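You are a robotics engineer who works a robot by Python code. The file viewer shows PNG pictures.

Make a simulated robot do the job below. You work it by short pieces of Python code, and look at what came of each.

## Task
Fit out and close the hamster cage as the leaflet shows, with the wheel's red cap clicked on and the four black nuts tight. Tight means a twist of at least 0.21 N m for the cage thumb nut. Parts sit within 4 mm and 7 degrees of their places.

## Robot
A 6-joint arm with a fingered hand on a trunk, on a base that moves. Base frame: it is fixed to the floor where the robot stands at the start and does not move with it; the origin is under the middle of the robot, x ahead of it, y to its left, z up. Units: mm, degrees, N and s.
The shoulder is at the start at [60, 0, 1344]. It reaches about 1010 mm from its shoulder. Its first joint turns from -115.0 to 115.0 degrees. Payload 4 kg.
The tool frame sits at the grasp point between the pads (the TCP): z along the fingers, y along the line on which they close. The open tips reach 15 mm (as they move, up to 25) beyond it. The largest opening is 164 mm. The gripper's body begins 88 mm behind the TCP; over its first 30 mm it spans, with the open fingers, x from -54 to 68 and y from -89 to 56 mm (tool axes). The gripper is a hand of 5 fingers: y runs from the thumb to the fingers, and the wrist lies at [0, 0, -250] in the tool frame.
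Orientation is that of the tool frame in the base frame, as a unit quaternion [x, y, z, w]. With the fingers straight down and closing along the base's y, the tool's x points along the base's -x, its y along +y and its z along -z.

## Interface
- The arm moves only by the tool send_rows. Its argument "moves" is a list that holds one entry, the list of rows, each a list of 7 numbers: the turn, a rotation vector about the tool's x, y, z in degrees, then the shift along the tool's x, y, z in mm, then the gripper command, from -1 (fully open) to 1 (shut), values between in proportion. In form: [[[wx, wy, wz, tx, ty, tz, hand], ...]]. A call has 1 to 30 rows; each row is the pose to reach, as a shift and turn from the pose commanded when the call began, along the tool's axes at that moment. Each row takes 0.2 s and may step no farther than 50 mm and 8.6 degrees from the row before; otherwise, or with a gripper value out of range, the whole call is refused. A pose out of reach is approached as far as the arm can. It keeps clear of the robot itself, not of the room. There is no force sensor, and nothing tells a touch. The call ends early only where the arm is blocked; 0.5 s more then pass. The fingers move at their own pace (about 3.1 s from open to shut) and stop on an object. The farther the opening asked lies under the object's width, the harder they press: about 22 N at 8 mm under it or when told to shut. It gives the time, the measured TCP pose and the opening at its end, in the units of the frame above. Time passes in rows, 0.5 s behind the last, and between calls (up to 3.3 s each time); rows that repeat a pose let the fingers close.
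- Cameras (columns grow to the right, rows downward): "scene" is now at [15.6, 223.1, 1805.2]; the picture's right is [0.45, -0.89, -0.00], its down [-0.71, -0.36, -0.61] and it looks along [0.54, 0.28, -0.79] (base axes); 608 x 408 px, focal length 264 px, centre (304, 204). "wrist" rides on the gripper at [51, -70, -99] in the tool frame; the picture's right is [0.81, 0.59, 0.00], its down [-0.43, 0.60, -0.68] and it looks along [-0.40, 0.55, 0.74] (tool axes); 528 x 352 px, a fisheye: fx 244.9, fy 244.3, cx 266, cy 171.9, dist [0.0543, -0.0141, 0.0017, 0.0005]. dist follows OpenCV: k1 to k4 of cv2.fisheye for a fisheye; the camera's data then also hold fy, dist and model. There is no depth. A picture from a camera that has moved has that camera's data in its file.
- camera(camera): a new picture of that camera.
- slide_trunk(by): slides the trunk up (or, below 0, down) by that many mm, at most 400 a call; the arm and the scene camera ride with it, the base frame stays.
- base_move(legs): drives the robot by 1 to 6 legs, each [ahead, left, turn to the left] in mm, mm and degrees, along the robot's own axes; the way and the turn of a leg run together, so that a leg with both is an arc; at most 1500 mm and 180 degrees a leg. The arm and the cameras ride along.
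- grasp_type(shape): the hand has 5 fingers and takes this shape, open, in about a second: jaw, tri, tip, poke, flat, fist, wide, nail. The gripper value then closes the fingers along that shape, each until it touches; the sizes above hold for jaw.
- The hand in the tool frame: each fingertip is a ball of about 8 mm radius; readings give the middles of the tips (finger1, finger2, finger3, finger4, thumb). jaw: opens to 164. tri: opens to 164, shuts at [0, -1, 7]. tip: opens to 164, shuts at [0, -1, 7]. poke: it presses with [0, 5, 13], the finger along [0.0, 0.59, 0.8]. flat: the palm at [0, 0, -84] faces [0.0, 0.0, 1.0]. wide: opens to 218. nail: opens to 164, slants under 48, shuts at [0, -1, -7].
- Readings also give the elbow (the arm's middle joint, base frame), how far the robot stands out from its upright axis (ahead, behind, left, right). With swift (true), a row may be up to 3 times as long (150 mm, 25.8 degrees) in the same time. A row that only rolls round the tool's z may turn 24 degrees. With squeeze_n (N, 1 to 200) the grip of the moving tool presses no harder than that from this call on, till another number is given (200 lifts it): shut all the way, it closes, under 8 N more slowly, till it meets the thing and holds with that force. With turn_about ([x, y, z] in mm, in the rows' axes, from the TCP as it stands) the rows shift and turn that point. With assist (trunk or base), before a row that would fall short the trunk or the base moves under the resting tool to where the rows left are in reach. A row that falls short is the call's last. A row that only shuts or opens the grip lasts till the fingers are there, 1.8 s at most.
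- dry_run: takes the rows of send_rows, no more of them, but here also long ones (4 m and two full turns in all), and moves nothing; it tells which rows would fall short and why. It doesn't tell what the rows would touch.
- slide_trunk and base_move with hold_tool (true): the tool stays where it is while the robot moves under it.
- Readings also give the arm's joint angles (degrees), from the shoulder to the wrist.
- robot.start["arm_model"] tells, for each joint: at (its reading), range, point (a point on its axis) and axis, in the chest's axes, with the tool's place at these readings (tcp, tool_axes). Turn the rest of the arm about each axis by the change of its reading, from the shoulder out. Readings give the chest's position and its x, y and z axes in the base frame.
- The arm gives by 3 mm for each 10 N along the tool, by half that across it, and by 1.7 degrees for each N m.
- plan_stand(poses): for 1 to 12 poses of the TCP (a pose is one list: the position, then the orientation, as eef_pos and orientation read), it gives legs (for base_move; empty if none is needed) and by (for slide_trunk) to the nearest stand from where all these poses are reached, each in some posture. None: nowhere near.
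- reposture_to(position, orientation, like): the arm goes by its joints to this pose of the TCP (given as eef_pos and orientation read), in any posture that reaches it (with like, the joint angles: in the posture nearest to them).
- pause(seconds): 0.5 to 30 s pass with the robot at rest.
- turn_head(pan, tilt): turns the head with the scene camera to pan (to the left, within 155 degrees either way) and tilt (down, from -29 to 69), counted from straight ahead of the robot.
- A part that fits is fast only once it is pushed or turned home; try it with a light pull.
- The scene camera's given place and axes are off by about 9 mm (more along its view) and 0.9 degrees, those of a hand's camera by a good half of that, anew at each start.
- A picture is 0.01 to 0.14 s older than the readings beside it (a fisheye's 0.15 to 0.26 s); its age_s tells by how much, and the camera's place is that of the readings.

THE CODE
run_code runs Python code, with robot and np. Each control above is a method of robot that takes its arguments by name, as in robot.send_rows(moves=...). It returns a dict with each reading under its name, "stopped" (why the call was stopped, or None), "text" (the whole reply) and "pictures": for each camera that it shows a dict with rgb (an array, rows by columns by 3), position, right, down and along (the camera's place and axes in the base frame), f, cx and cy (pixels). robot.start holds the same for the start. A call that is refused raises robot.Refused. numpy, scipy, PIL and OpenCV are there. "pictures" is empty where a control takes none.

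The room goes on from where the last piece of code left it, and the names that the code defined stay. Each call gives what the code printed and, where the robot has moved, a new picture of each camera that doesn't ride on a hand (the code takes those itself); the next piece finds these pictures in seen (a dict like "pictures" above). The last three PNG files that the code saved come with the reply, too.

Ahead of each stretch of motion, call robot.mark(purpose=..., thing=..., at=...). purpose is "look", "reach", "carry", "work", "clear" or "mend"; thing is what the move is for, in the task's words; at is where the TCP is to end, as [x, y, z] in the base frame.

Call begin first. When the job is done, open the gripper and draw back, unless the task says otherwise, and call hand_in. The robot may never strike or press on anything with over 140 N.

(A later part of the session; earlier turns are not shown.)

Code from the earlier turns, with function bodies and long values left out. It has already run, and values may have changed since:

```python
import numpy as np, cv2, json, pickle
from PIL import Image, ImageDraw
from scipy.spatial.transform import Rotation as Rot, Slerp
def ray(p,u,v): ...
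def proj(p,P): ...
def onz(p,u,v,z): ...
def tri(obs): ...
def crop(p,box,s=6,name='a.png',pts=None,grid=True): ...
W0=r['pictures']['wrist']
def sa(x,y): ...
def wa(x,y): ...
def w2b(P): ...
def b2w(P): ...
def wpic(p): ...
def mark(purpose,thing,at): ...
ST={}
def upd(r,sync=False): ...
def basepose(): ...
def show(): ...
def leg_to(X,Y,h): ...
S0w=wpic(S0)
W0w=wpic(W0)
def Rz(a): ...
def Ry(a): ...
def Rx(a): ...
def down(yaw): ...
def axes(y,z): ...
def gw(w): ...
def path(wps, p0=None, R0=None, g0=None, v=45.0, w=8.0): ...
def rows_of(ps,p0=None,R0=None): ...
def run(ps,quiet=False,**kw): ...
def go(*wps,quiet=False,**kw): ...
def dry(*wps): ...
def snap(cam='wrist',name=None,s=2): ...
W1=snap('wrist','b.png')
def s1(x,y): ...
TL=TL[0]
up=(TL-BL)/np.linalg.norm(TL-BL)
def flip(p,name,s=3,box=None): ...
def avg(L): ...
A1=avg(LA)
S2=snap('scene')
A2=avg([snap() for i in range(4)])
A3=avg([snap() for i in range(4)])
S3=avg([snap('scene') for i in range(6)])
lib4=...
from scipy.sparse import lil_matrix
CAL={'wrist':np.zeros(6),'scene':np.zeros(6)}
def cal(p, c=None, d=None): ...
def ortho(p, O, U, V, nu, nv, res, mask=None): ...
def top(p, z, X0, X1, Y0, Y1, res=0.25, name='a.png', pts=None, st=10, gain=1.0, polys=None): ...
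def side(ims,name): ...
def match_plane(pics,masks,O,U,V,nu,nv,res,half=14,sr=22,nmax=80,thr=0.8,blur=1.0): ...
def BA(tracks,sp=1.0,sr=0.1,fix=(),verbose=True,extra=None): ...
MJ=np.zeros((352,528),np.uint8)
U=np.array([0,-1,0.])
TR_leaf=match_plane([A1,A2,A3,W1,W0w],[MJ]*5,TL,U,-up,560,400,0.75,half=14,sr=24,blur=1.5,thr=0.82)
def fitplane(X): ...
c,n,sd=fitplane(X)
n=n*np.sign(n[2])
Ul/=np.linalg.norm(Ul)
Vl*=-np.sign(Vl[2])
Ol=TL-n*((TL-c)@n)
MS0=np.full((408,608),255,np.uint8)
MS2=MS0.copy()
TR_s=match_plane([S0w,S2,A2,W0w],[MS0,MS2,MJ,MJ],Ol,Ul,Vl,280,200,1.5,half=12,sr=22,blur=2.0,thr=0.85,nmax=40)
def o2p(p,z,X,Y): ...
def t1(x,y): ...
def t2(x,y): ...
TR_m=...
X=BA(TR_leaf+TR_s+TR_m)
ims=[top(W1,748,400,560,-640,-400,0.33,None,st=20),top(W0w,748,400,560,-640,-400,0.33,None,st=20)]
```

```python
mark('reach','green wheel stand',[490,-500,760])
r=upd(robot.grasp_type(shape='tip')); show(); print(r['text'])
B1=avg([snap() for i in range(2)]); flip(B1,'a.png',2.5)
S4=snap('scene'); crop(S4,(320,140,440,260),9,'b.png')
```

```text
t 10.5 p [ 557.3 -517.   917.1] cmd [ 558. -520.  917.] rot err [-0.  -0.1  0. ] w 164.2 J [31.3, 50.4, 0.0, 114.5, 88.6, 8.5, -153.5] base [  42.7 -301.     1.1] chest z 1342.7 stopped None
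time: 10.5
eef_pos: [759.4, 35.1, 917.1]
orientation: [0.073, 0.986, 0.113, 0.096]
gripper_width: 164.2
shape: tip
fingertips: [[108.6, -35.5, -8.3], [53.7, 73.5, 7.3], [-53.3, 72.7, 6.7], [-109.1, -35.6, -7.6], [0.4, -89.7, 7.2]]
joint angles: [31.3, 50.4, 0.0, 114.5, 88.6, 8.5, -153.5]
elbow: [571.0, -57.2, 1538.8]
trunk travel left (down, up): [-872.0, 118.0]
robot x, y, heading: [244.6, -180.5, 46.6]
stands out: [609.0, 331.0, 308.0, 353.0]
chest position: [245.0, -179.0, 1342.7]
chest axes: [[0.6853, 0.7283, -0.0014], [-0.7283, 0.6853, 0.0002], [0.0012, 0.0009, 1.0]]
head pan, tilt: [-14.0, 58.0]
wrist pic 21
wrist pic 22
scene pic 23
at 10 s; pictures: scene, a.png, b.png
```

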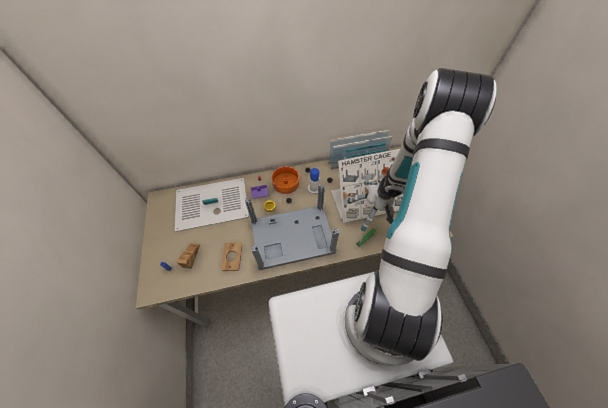

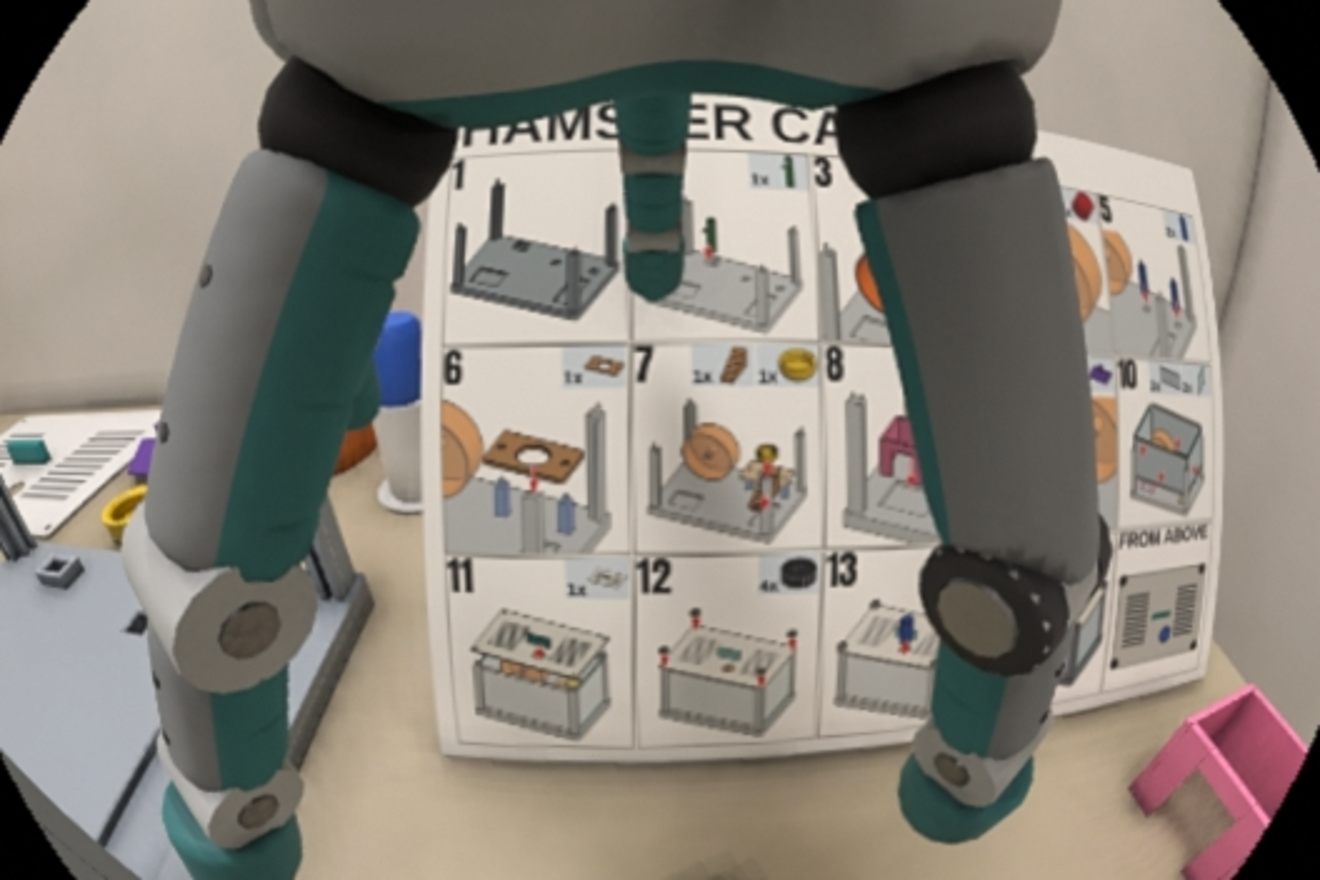

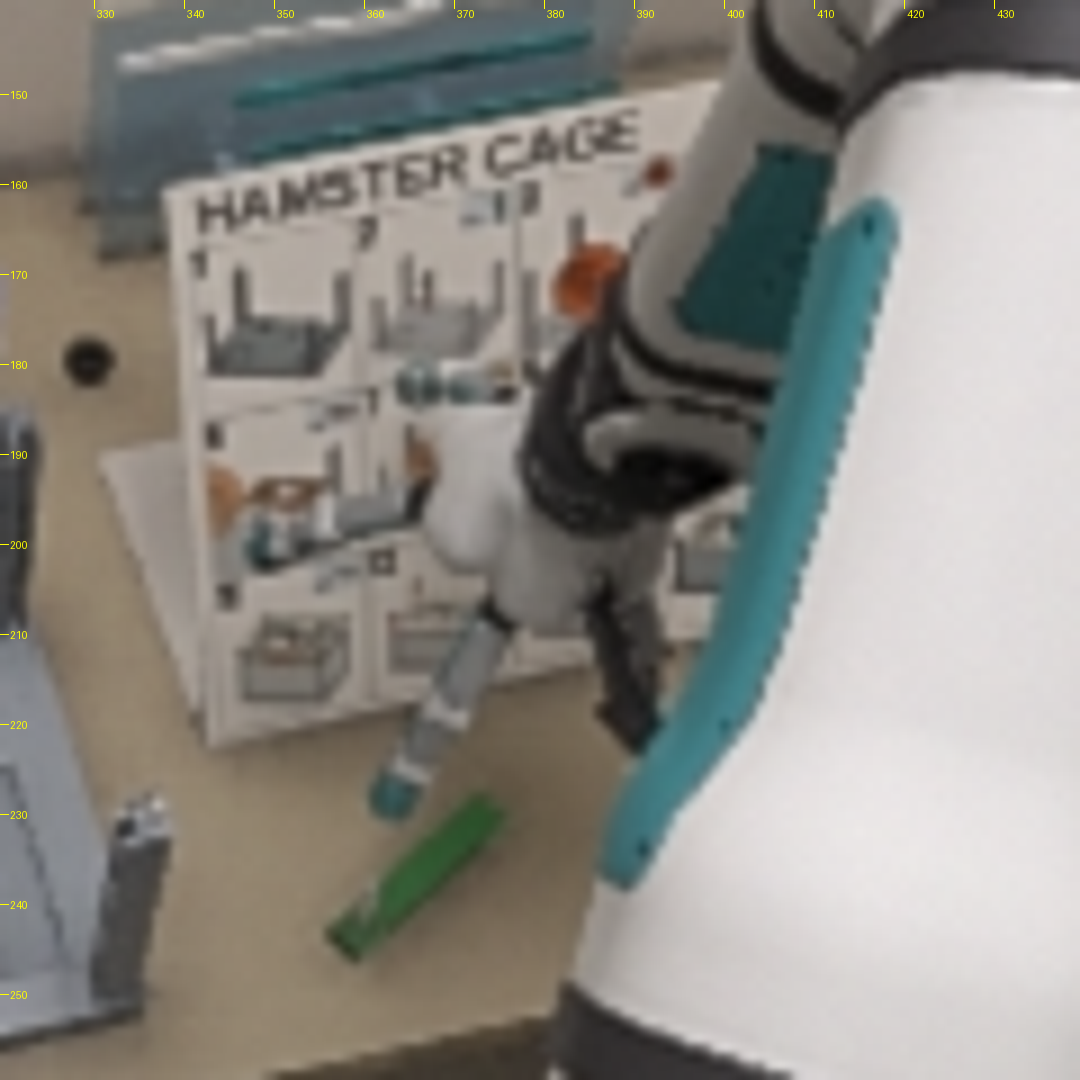

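```python
lib5 = r'''
FDIR=np.array([[np.cos(a),np.sin(a)] for a in np.radians([-18,54,126,198,-90])])
def tips_for(shape,w):
    r=w/2+8; T=[]
    for i in range(5):
        if shape in('tri','tip','nail') and i in(0,3): T.append([*(FDIR[i]*114.5),-8])
        elif shape=='wide': T.append([*(FDIR[i]*r),7 if r<90 else 7-(r-90)*0.7])
        else: T.append([*(FDIR[i]*r),7])
    return np.array(T)
def hand_spheres(tips):
    S=[];N=[]
    for i,t in enumerate(np.array(tips,float)):
        b=np.array([*(FDIR[i]*42),-98]); L=np.linalg.norm(t-b); bul=np.sqrt(max(0,(117**2-L*L)))*0.42
        for s in np.linspace(0,1,11):
            c=b+(t-b)*s; c[:2]+=FDIR[i]*bul*np.sin(np.pi*s); S.append([*c,8 if s==1 else (10 if s>0.75 else 12)]); N.append('f%d%s'%(i+1,'t' if s>0.85 else ''))
    for a in np.radians(np.arange(0,360,30)):
        for z in(-104,-125,-145): S.append([38*np.cos(a),38*np.sin(a),z,19]); N.append('palm')
    for z in np.arange(-160,-260,-20): S.append([0,0,z,46]); N.append('wrist')
    S.append([0,0,-250,60]); N.append('wrist')
    for s in np.linspace(0,1,5): S.append([56-36*s,-77+49*s,-110-80*s,20 if s==0 else 12]); N.append('cam')
    return np.array(S),N
ENV={}
def box(n,c,h,R=None): ENV[n]=('b',np.array(c,float),np.array(h,float),np.eye(3) if R is None else R)
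def cyl(n,c,r,h,R=None): ENV[n]=('c',np.array(c,float),np.array([r,h],float),np.eye(3) if R is None else R)
def sdist(o,P):
    q=(P-o[1])@o[3]
    d=np.abs(q)-o[2] if o[0]=='b' else np.stack([np.hypot(q[:,0],q[:,1]),np.abs(q[:,2])],1)-o[2]
    return np.linalg.norm(np.maximum(d,0),axis=1)+np.minimum(d.max(1),0)
def clear(ps,shape=None,skip=(),lim=25,held=None,w0=None,tips=None):
    shape=shape or ST['r']['shape']; best={}
    w=ST['r']['gripper_width'] if w0 is None else w0
    pp,RR=ps[0][0],ps[0][1]
    for k,(p,R,g) in enumerate(ps):
        wt=(1-g)*82; w=w+np.clip(wt-w,-10.5,10.5)
        S,N=hand_spheres(tips_for(shape,w) if tips is None else tips)
        if held is not None: S=np.vstack([S,held]); N=N+['held']*len(held)
        rv=Rot.from_matrix(RR.T@R).as_rotvec()
        for s in(0.33,0.67,1):
            P=pp+(p-pp)*s+S[:,:3]@(RR@Rot.from_rotvec(rv*s).as_matrix()).T
            for n,o in ENV.items():
                if n in skip: continue
                d=sdist(o,P)-S[:,3]; j=d.argmin()
                if d[j]<best.get(n,(lim,))[0]: best[n]=(round(float(d[j]),1),N[j],k)
        pp,RR=p,R
    print('rows',len(ps),'clear:',sorted(best.items(),key=lambda x:x[1][0]))
    return best
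'''
open('lib5.py','w').write(lib5); exec(lib5)
def o3(p,z,x,y): return o2p(p,z,990-y*.9,490-x*.9)
for n,a,b in [('FL',(560,487),(620,513)),('FR',(965,482),(1034,508)),('BL',(557,200),(618,228)),('BR',(960,196),(1028,225)),('bottle top',(957,82),(1000,97)),('wheelhub',(779,103),(786,106)),('cap',(636,57),(639,59)),('roofknob',(622,129),(631,132)),('bluepost',(125,466),(145,474)),('handle',(355,154),(360,157))]:
    print(n,tri([(cal(o[0]),o[1],o[2]) for o in (o3(S3,738,*a),o3(S0w,738,*b))]))
ZT=738.
box('table',[688,-205,ZT-15],[280,675,15])
box('floor',[569.5,-182,747.5],[121,171,9.5])
for n,(x,y) in {'FL':(465,-28),'FR':(467,-338),'BL':(674,-26),'BR':(676,-336)}.items(): box('p'+n,[x,y,840],[13,13,100])
lc=np.array([655.7,-632,862.6]); box('leaflet',lc+[0,0,3],[3,212,152],Rz(1.5)@Ry(30))
box('leafbase',[680,-632,740],[100,212,2])
cyl('wheel',[865,-210,ZT+23],62,23); cyl('bottle',[810,-345,ZT+75],24,75); cyl('bowl',[750,-108,ZT+9],28,9); box('roof',[838,-73,ZT+20],[32,40,20])
box('house',[505,-795,ZT+28],[38,32,28],Rz(10)); cyl('nutA',[493,-618,ZT+7],15,7); cyl('nutB',[760,-205,ZT+7],15,7); cyl('nutC',[925,-334,ZT+7],15,7); cyl('nutD',[836,-430,ZT+7],15,7)
box('wall',[1010,-200,1200],[20,1500,1200]); box('rack',[880,-620,ZT+90],[80,160,90])
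fd=np.array([0.494,-0.869,0]); ge=np.array([466,-455.5,0]); pg=ge+fd*23+[0,0,ZT+16]
Rg=down(-60.4)
wp=[{'p':[500,-510,880],'R':Ry(-5)@down(-25),'g':gw(62)},{'p':pg+[0,0,65],'R':Rg}]
clear(path(wp)); clear(path(wp+[{'p':pg,'n':3}]),lim=30); dry(*wp,{'p':pg})
```

```text
FL (array([468.8, -33.5, 915.9]), [array([-0.1,  0. ]), array([ 0.1, -0.1])])
FR (array([ 465. , -333.9,  934.5]), [array([-0. , -0.3]), array([0.1, 0.3])])
BL (array([681.6, -31.6, 919. ]), [array([-0.1,  0.1]), array([ 0.1, -0.2])])
BR (array([ 674. , -329.8,  935. ]), [array([-0.1, -0. ]), array([0.1, 0. ])])
bottle top (array([ 812.3, -342.6,  868.8]), [array([-0. , -0.2]), array([0.1, 0.2])])
wheelhub (array([ 876.2, -208.8,  765.1]), [array([-0.1, -0. ]), array([ 0.1, -0. ])])
cap (array([926.6, -82.6, 752.6]), [array([-0.1,  0. ]), array([ 0.1, -0.1])])
roofknob (array([849.1, -71.4, 771.2]), [array([-0.1, -0.1]), array([0.1, 0.1])])
bluepost (array([537.6, 345.2, 807.1]), [array([-0.2, -0.1]), array([0.2, 0. ])])
handle (array([834.9, 164.9, 760.1]), [array([-0.1,  0. ]), array([ 0.1, -0.1])])
rows 13 clear: [('pFR', (10.9, 'cam', 12))]
rows 16 clear: [('table', (1.0, 'f2t', 15)), ('pFR', (10.9, 'cam', 12))]
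every row is in reach
fingertips at the last pose, as now bent (base frame): [[667.0, 121.0, 763.0], [757.0, 39.0, 747.0], [730.0, -63.0, 747.0], [611.0, -89.0, 762.0], [586.0, 30.0, 748.0]]
at 10 s; pictures: scene
```

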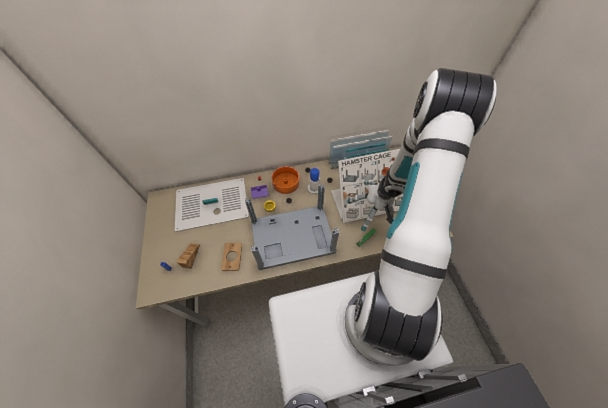

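```python
mark('reach','green wheel stand',pg)
r=go(*wp); print(r['fingertips'])
B2=avg([snap() for i in range(3)]); flip(B2,'a.png',2.5)
top(B2,748,430,550,-570,-430,0.125,'b.png')
```

```text
t 14.2 p [ 477.6 -474.5  819.2] cmd [ 477.4 -475.5  819. ] rot err [-0.2  0.  -0.1] w 60.9 J [26.4, 63.2, 0.0, 110.8, -1.6, 6.0, 36.9] base [  42.7 -301.     1.1] chest z 1342.7 stopped None
[[111.0, -35.7, -9.7], [22.9, 31.6, 7.2], [-23.1, 30.7, 6.3], [-110.3, -36.0, -8.9], [0.4, -38.5, 7.2]]
wrist pic 24
wrist pic 25
wrist pic 26
at 14 s; pictures: scene, a.png, b.png
```

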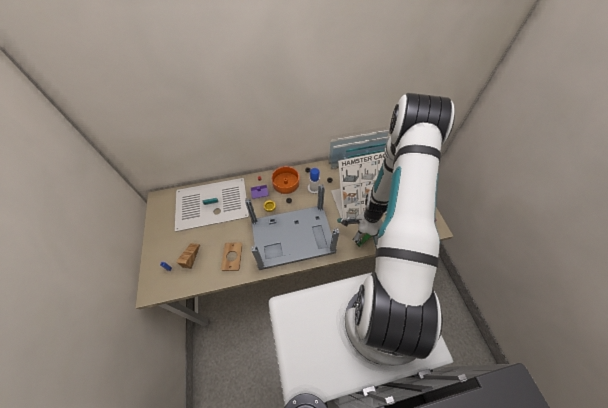

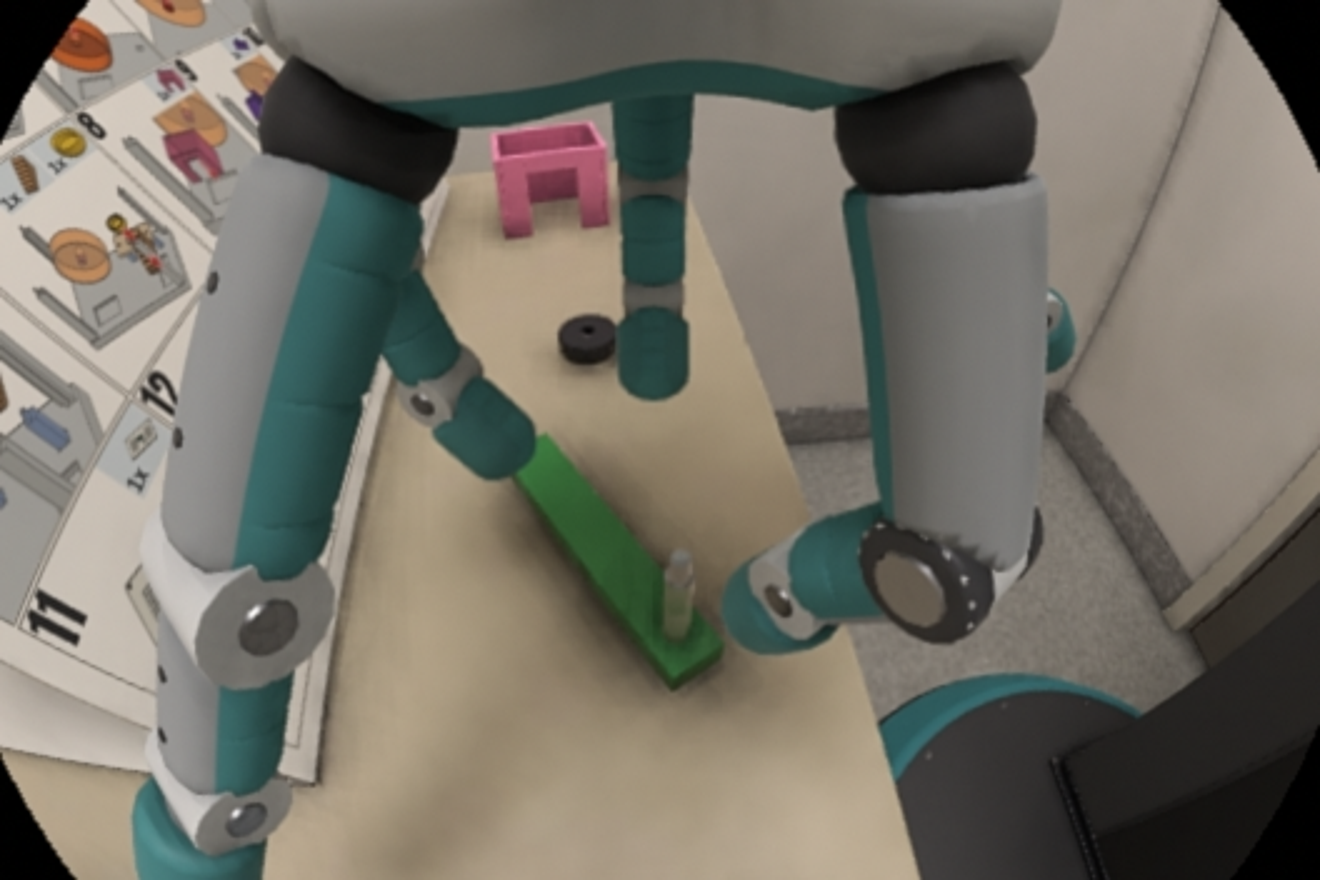

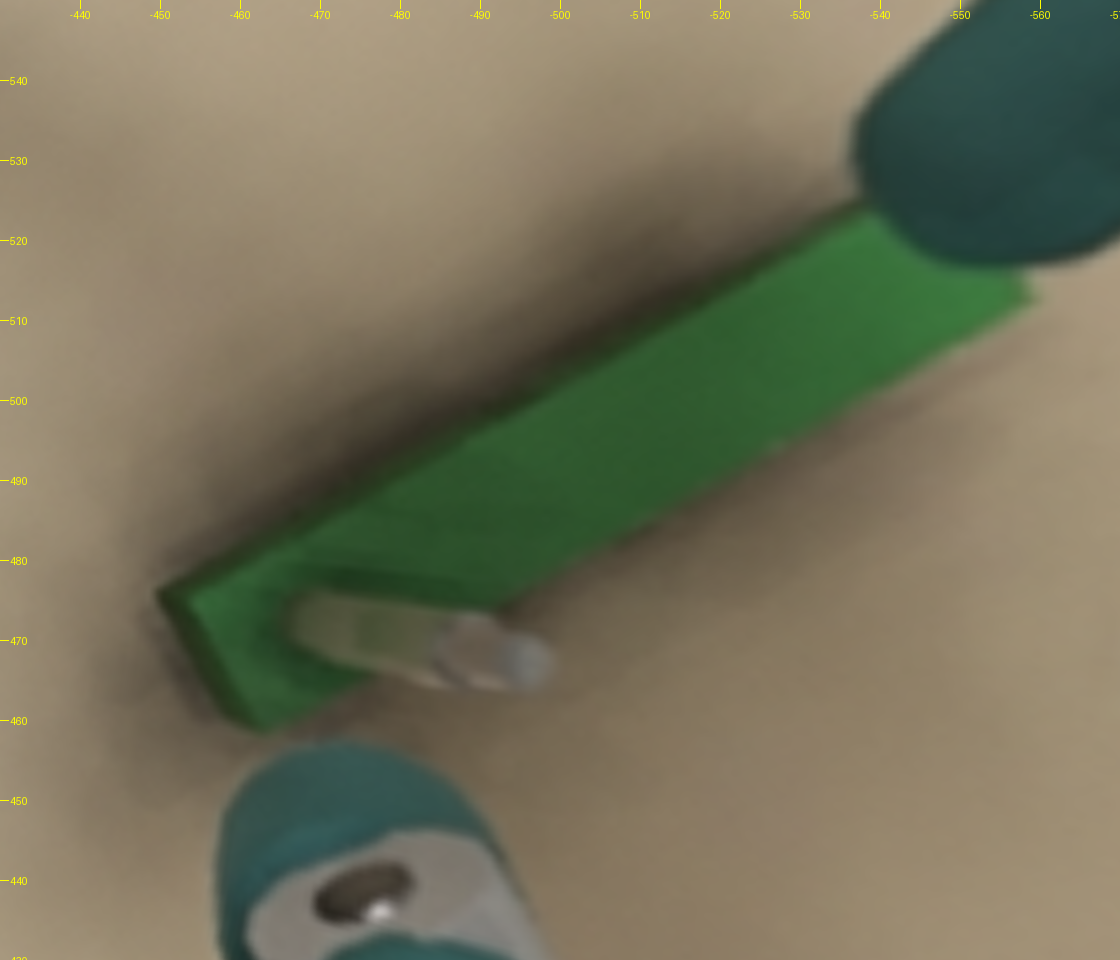

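```python
def toolcam(p):
    # calibrated camera in the tool frame
    q=cal(p,d=np.zeros(6)); o=dict(q); o['position']=p['tR'].T@(q['position']-p['tp'])
    for k in('right','down','along'): o[k]=p['tR'].T@q[k]
    return o
def ballpts(c,t,r=8,n=24):
    d=np.array(t)-c['position']; d/=np.linalg.norm(d); a=np.cross(d,[1,0,0]); a/=np.linalg.norm(a); b=np.cross(d,a); th=np.linspace(0,2*np.pi,n,endpoint=False)
    return proj(c,np.array(t)+r*(np.outer(np.cos(th),a)+np.outer(np.sin(th),b)))
MB=np.zeros((352,528),np.uint8); cv2.circle(MB,(266,172),268,255,-1); MB[:,:445]=0; MB[:150,:470]=0
TR_b=match_plane([B2,A3,A2],[MB,MJ,MJ],Ol,Ul,Vl,560,400,0.75,half=12,sr=14,blur=1.5,thr=0.85,nmax=60)
TR_b=[t for t in TR_b if any(o[0] is B2 for o in t)]; print(len(TR_b))
X=BA(TR_leaf+TR_s+TR_m+TR_b)
c=toolcam(B2); print(c['position'])
crop(B2,(170,60,370,250),7,'a.png',pts=np.vstack([ballpts(c,t) for t in B2['tips']]))
side([top(p,750,440,545,-570,-440,0.25,None) for p in (B2,W1,W0w)],'b.png')
```

```text
27
wrist [-0.38  0.12 -0.15 -0.7  -4.11 -4.75] +- [0.1  0.13 0.14 1.02 2.05 1.78]
scene [  0.76  -0.58   0.05   3.04  -5.34 -10.72] +- [0.23 0.21 0.2  4.09 4.3  3.92]
wrist 2 123 med 0.05 [ 0.06  0.05 -0.09  0.61 -1.49 -0.36]
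wrist 7 186 med 0.04 [-0.08 -0.04  0.03 -0.07  0.5   0.9 ]
wrist 1 125 med 0.08 [-0.05  0.01 -0.02 -0.3  -0.36 -0.36]
wrist W0 208 med 0.09 [ 0.07 -0.05  0.03  0.84  0.43 -0.32]
wrist 11 151 med 0.06 [-0.01  0.01  0.   -1.18  0.58 -0.07]
scene S0 98 med 0.06 [-0.01  0.01  0.01 -0.02 -0.16 -0.04]
scene 6 96 med 0.06 [ 0.01 -0.03 -0.01  0.06 -0.03  0.28]
scene 15 2 med 0.08 [ 0.01 -0.    0.    0.01  0.05  0.01]
wrist 24 27 med 0.04 [-0.03  0.    0.04  0.05  0.49 -0.05]
[  53.4  -73.  -100.5]
at 14 s; pictures: a.png, b.png
```

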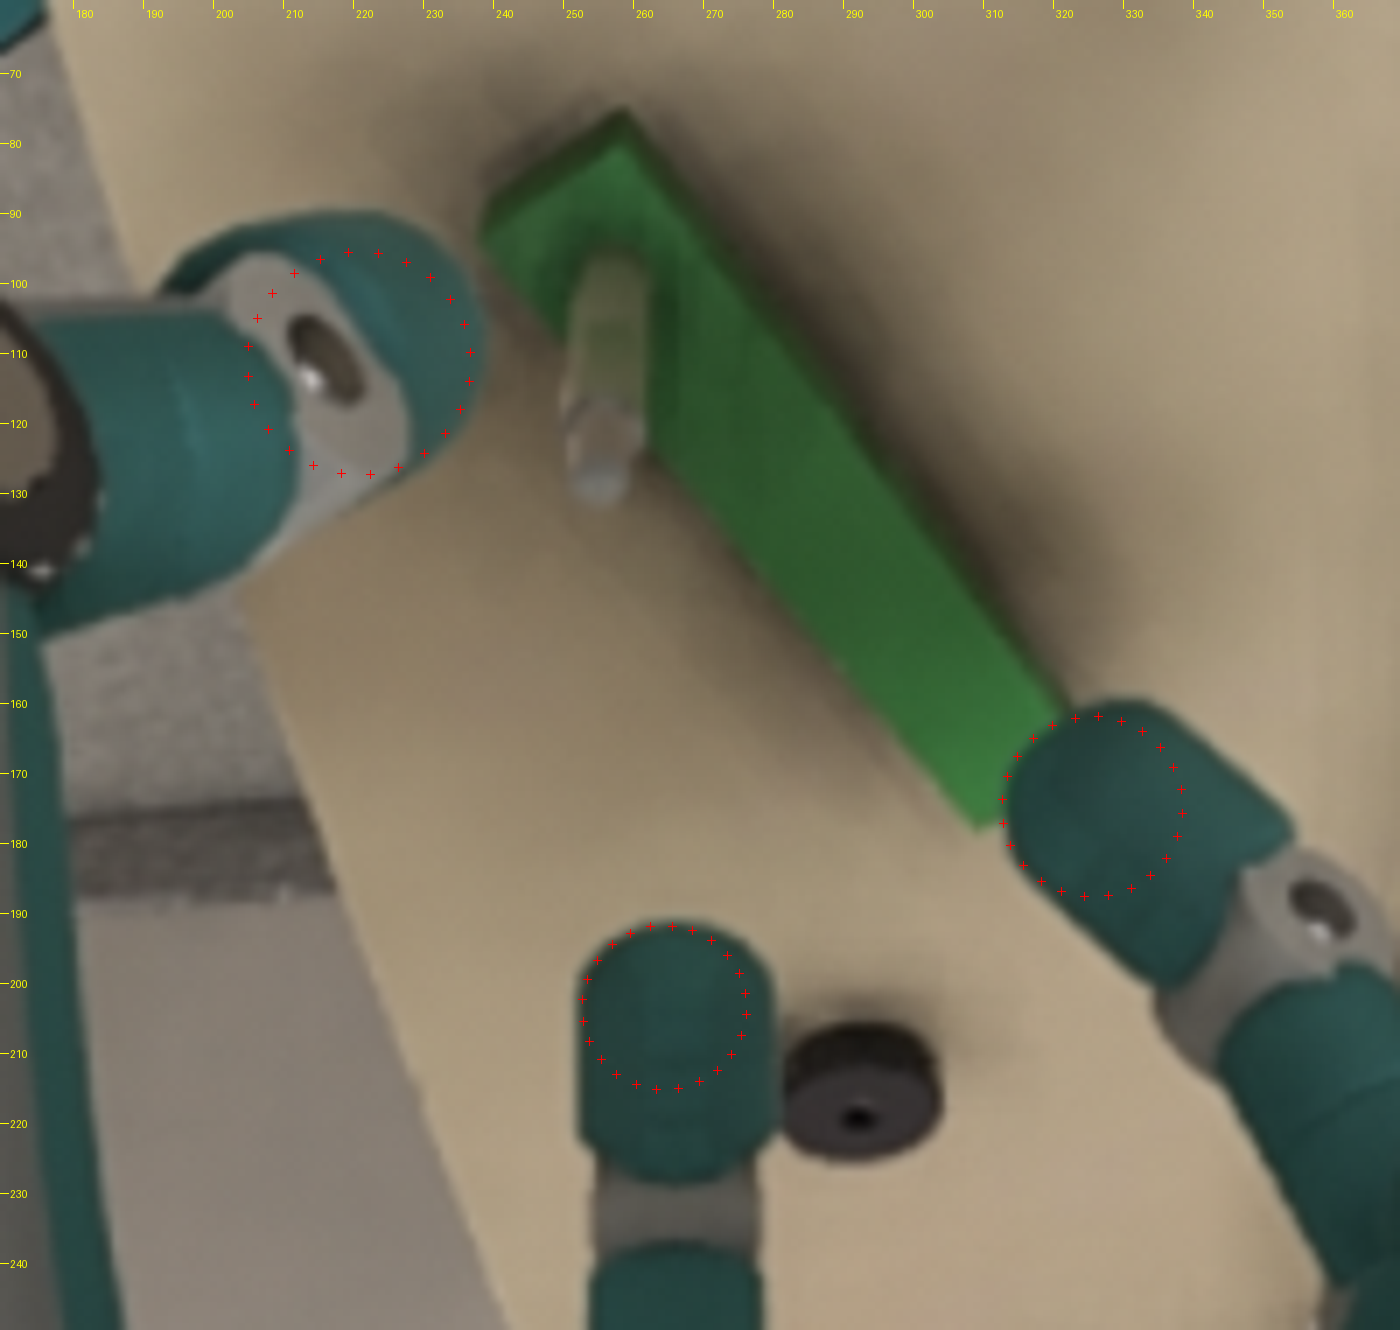

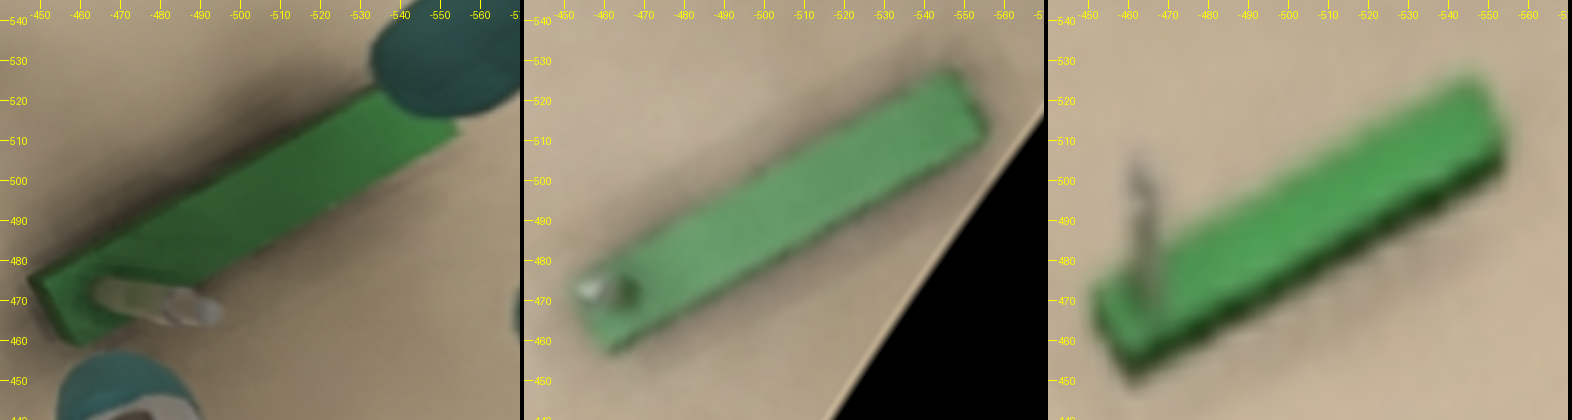

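```python
c=toolcam(A3); T=tips_for('jaw',164)
a=crop(W0w,(105,5,185,85),9,'a.png',pts=ballpts(c,T[4],9.3)); b=crop(W0w,(350,5,430,85),9,'a.png',pts=ballpts(c,T[0],9.3))
side([a,b],'a.png')
crop(W0w,(235,215,300,300),10,'b.png',pts=ballpts(c,T[2],9.3))
print([proj(c,t) for t in T])
side([crop(W1,(235,0,305,45),10,'c.png'),crop(W0w,(205,125,270,170),10,'c.png')],'c.png')
```

```text
[array([391.2,  37.8]), array([390.8, 191.2]), array([268.8, 241.5]), array([147.3, 191. ]), array([151.9,  35.4])]
at 14 s; pictures: a.png, b.png, c.png
```

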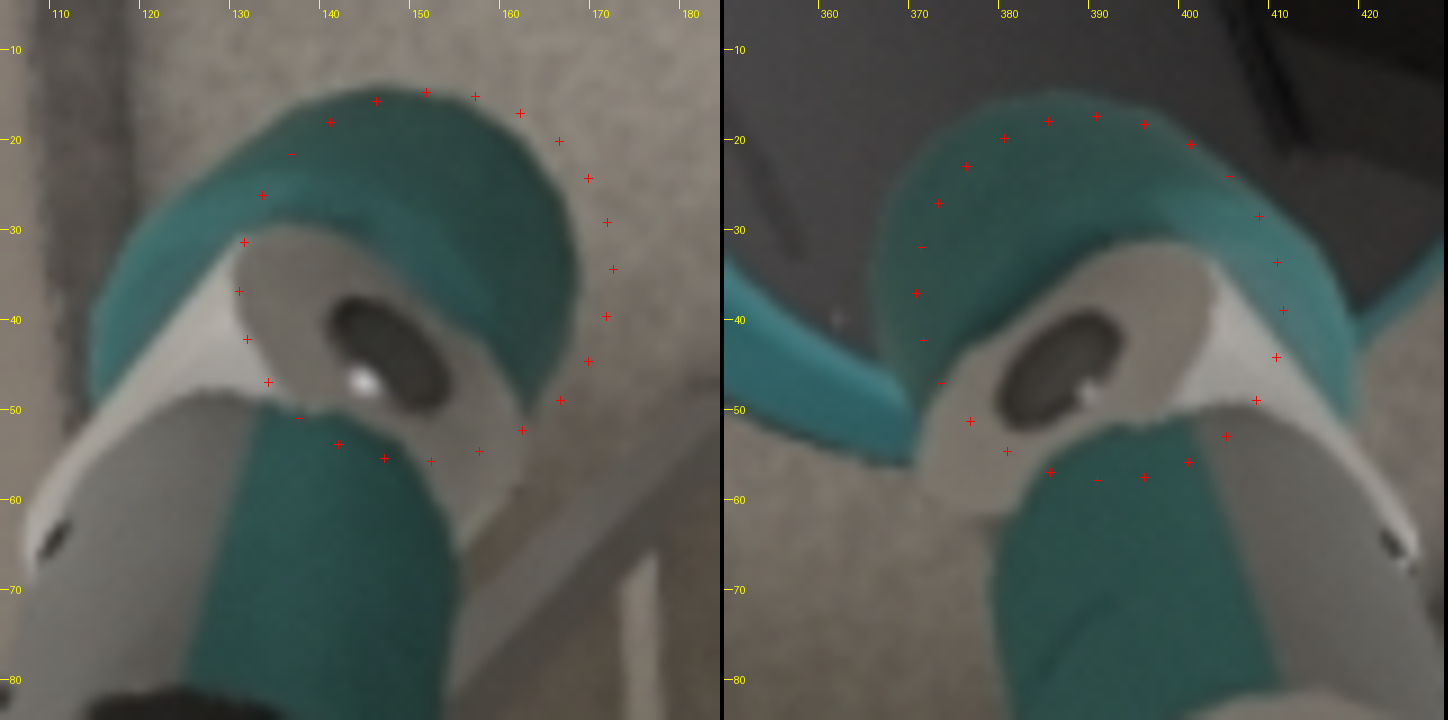

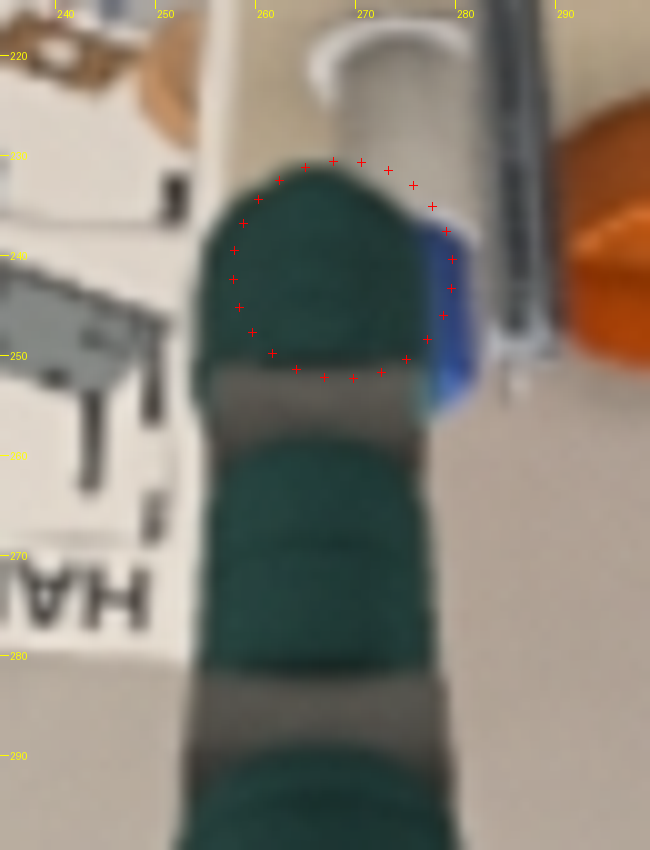

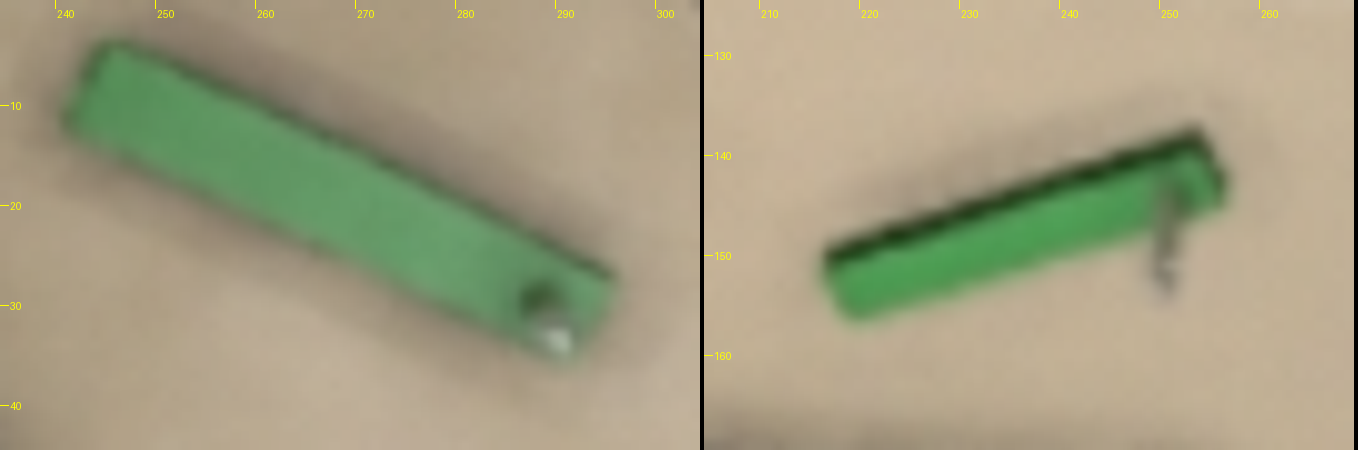

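```python
R0=Rot.from_quat(robot.start['orientation']).as_matrix(); p0=np.array(robot.start['eef_pos'])
with np.printoptions(precision=4):
    print(R0.T@(W0['position']-p0),[R0.T@W0[k] for k in('right','down','along')])
    for p in (W1,A1,A2,A3,B1,B2):
        print(p['id'],p['tR'].T@(p['position']-p['tp']),p['tR'].T@p['right'],p['tR'].T@p['along'])
```

```text
[ 48.7981 -70.9    -99.0026] [array([0.809 , 0.5878, 0.0011]), array([-0.4318,  0.5956, -0.6774]), array([-0.3989,  0.5475,  0.7357])]
1 [  49.7511  -71.3013 -100.4298] [ 0.8092  0.5875 -0.0015] [-0.3974  0.5492  0.7352]
2 [ 50.6925 -70.9143 -98.4378] [ 0.8106  0.5855 -0.0005] [-0.3966  0.5496  0.7353]
7 [ 49.9782 -71.394  -98.324 ] [ 0.8092  0.5876 -0.0023] [-0.3962  0.5486  0.7363]
11 [ 48.0943 -70.0252 -99.7269] [ 0.8088  0.5882 -0.0008] [-0.3984  0.5487  0.7349]
21 [ 48.0962 -69.9576 -99.7831] [ 0.8087  0.5882 -0.0009] [-0.3978  0.5481  0.7357]
24 [ 50.2651 -67.5141 -99.7375] [0.8085 0.5885 0.0015] [-0.3991  0.5464  0.7364]
at 14 s; pictures: none, as the robot has not moved
```

```python
lib6 = r'''
_a=np.radians(126); _s=np.sqrt(1-0.7357**2)
NOM={'cam':'wrist','position':np.array([50.9,-70.05,-99.2]),'right':np.array([np.sin(_a),-np.cos(_a),0]),'along':np.array([_s*np.cos(_a),_s*np.sin(_a),0.7357])}
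NOM['down']=np.cross(NOM['along'],NOM['right'])
for k in('f','fy','cx','cy','dist'): NOM[k]=W0[k]
MN=np.stack([NOM['right'],NOM['down'],NOM['along']],1)
def toolcam(p=None,c=None):
    q=cal(NOM,c=c,d=np.zeros(6))
    if p is not None: q['rgb']=p['rgb']
    return q
def toolpose(p):
    q=cal(p,c=np.zeros(6)); R=np.stack([q['right'],q['down'],q['along']],1)@MN.T
    R=Rot.from_matrix(R).as_matrix()
    return q['position']-R@NOM['position'],R
def extra(c):
    q=toolcam(c=c); T=tips_for('jaw',164); f3=lambda r,z: proj(q,[*(FDIR[2]*r),z])
    a=proj(q,T[4]); b=proj(q,T[0]); 
    # joint caps of the thumb and finger 1 are mirror images
    return np.array([(f3(90,7)[0]-265.6)/.5,(f3(38.4,7)[0]-266.25)/.5,(f3(60,-50)[0]-266.0)/.5,((a[0]+b[0])/2-267.2)/.5,(b[1]-a[1]-1.2)/.6,(b[0]-a[0]-238.5)/3,(a[1]-35)/2,(f3(90,7)[1]-242)/1.5,(f3(38.4,7)[1]-204.5)/1.5])
def posecmp(p):
    t,R=toolpose(p); print(p['id'],'true',t,'-cmd',t-p['cp'],'-read',t-p['tp'],'rot-cmd',np.round(np.degrees(Rot.from_matrix(R@p['cR'].T).as_rotvec()),2))
def ballpts(c,t,r=8,n=24):
    d=np.array(t)-c['position']; d/=np.linalg.norm(d); a=np.cross(d,[1,0,0]); a/=np.linalg.norm(a); b=np.cross(d,a); th=np.linspace(0,2*np.pi,n,endpoint=False)
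    return proj(c,np.array(t)+r*(np.outer(np.cos(th),a)+np.outer(np.sin(th),b)))
'''
open('lib6.py','w').write(lib6); exec(lib6)
TR_g=[[(B2,258.0,80.2),(W1,291.8,36.6),(W0w,256.8,145.0)],[(B2,237.8,93.8),(W1,296.2,27.6),(W0w,253.8,139.8)],[(B2,309.5,178.8),(W1,245.5,3.8),(W0w,216.3,151.6)],[(B2,255.0,128.5),(W1,290.3,33.6)]]
TRK=TR_leaf+TR_s+TR_m+TR_b
X=BA(TRK+TR_g,extra=extra); print(X[-4:]); print(extra(CAL['wrist']))
for p in (W1,A1,A2,A3,B2): posecmp(p)
c=cal(B2); a=onz(c,258.0,80.2,X[-4,2]); 
for z in range(734,744): print(z,proj(c,[a[0],a[1],z]))
```

```text
wrist [-0.36  0.11 -0.23 -0.57 -3.05 -4.7 ] +- [0.09 0.1  0.08 0.29 0.65 0.78]
scene [  0.78  -0.56  -0.02   2.94  -5.32 -10.36] +- [0.22 0.2  0.17 4.07 4.26 3.71]
wrist 2 123 med 0.05 [ 0.06  0.03 -0.09  0.69 -1.56 -0.29]
wrist 7 186 med 0.04 [-0.08 -0.05  0.03 -0.02  0.37  0.84]
wrist 1 129 med 0.08 [-0.07  0.02 -0.04 -0.29 -0.81 -0.58]
wrist W0 211 med 0.09 [ 0.05 -0.04  0.02  0.96  0.21 -0.42]
wrist 11 151 med 0.06 [-0.02  0.01 -0.   -1.19  0.38 -0.25]
scene S0 98 med 0.06 [-0.    0.02  0.01 -0.04 -0.14 -0.07]
scene 6 96 med 0.06 [ 0.   -0.03 -0.01  0.08 -0.03  0.3 ]
scene 15 2 med 0.08 [ 0.01 -0.01  0.    0.03  0.04  0.02]
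wrist 24 31 med 0.04 [-0.03 -0.    0.05 -0.21  1.55  0.46]
[[ 474.3 -450.5  750.4]
 [ 457.6 -460.3  749.2]
 [ 511.7 -555.6  750.7]
 [ 471.9 -465.5  792.5]]
[ 0.6 -0.1 -0.1  0.   0.3 -0.1  1.5  0.1 -0.4]
1 true [ 509.6 -488.6 1159.6] -cmd [ 1.  -2.  -0.3] -read [ 0.8 -2.   0.6] rot-cmd [ 0.   0.1 -0. ]
2 true [ 558.  -745.4  916.1] -cmd [ 0.  -0.4 -0.9] -read [ 0.4 -2.1 -1.2] rot-cmd [-0.1 -0.1 -0.1]
7 true [ 555.9 -625.2  917.6] -cmd [-2.1 -0.2  0.6] -read [-0.3 -1.  -0.2] rot-cmd [-0.1 -0.1 -0. ]
11 true [ 557.4 -518.8  918. ] -cmd [-0.6  1.2  1. ] -read [ 0.3 -1.9  0.8] rot-cmd [-0.1 -0.  -0. ]
24 true [ 478.  -475.4  820.2] -cmd [0.6 0.1 1.2] -read [ 0.4 -0.9  1. ] rot-cmd [-0.2  0.1 -0.1]
734 [258.6  72.5]
735 [258.6  73. ]
736 [258.6  73.4]
737 [258.5  73.8]
738 [258.5  74.3]
739 [258.4  74.7]
740 [258.4  75.2]
741 [258.4  75.6]
742 [258.3  76.1]
743 [258.3  76.6]
at 14 s; pictures: none, as the robot has not moved
```

```python
TRK=TRK+TR_g
ZT=740.; box('table',[688,-205,ZT-15],[280,675,15])
pg=np.array([466,-455.4,0])+fd*22.6+[-0.4,0,754.3]
mark('reach','green wheel stand',pg)
r=go({'p':pg+[0,0,12],'v':30},{'p':pg,'v':6},{'g':1.0,'n':3},squeeze_n=18); print(r['fingertips'])
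B3=snap(); flip(B3,'a.png',2.5); posecmp(B3)
```

```text
t 16.3 p [ 475.6 -474.9  756.9] cmd [ 476.8 -475.   754.3] rot err [ 0.   0.2 -0.1] w 36.0 J [26.5, 73.2, 0.0, 103.3, -1.5, 3.7, 36.7] base [  42.7 -301.     1.1] chest z 1342.8 stopped None
[[112.1, -36.3, -9.7], [17.0, 22.6, 5.9], [-17.3, 22.5, 6.7], [-109.7, -35.7, -8.0], [0.2, -25.5, 7.3]]
wrist pic 27
27 true [ 476.1 -475.5  757. ] -cmd [-0.6 -0.4  2.7] -read [ 0.5 -0.6  0.1] rot-cmd [-0.2  0.2 -0.1]
at 16 s; pictures: scene, a.png
```

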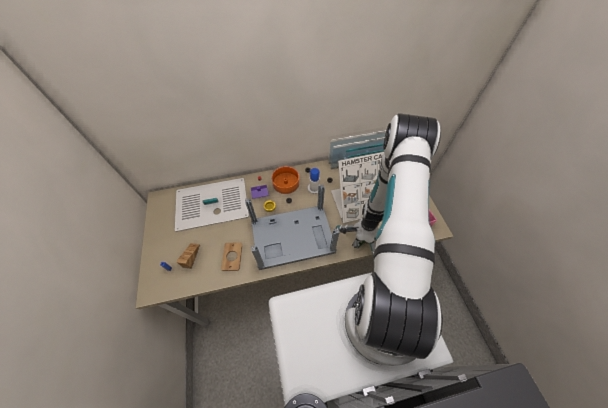

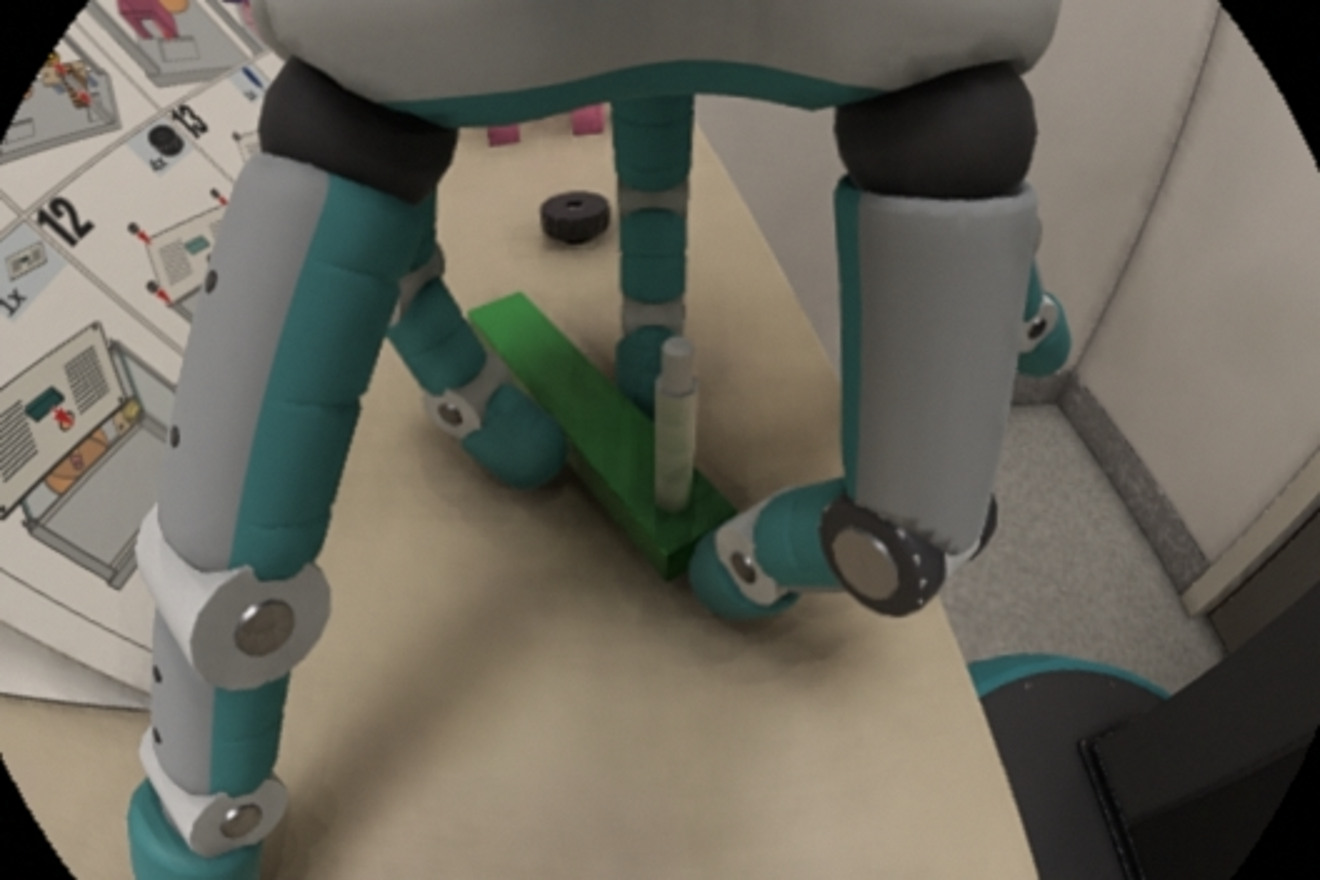

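```python
mark('carry','green wheel stand',pg+[0,0,50])
r=go({'p':pg+[0,0,16],'v':8},{'p':pg+[0,-5,55],'v':20}); print(r['fingertips'])
B4=avg([snap() for i in range(3)]); posecmp(B4)
def boxpts(c,h,R=np.eye(3)):
    return np.array([np.array(c)+R@(np.array(h)*[a,b,d]) for a in(-1,1) for b in(-1,1) for d in(-1,1)])
c=toolcam(B4)
P=np.vstack([boxpts([0,55-18,12],[10,55,5]),[[0,-6,7],[0,-6,-36]]])
crop(B4,(200,100,370,260),8,'a.png',pts=proj(c,P))
```

```text
t 17.6 p [ 475.7 -480.1  810.6] cmd [ 476.8 -480.   809.3] rot err [-0.2  0.1 -0.2] w 33.0 J [27.3, 64.7, 0.0, 109.7, -1.5, 5.6, 36.0] base [  42.7 -301.     1.1] chest z 1342.7 stopped None
[[99.8, -33.3, -0.2], [15.1, 16.3, 4.9], [-15.0, 14.1, 3.4], [-99.0, -31.7, 0.1], [-0.3, -13.8, 2.1]]
wrist pic 28
wrist pic 29
wrist pic 30
28 true [ 473.9 -481.8  810.6] -cmd [-2.9 -1.8  1.3] -read [-1.8 -1.8 -0. ] rot-cmd [-0.1  0.2 -0.1]
at 18 s; pictures: scene, a.png
```

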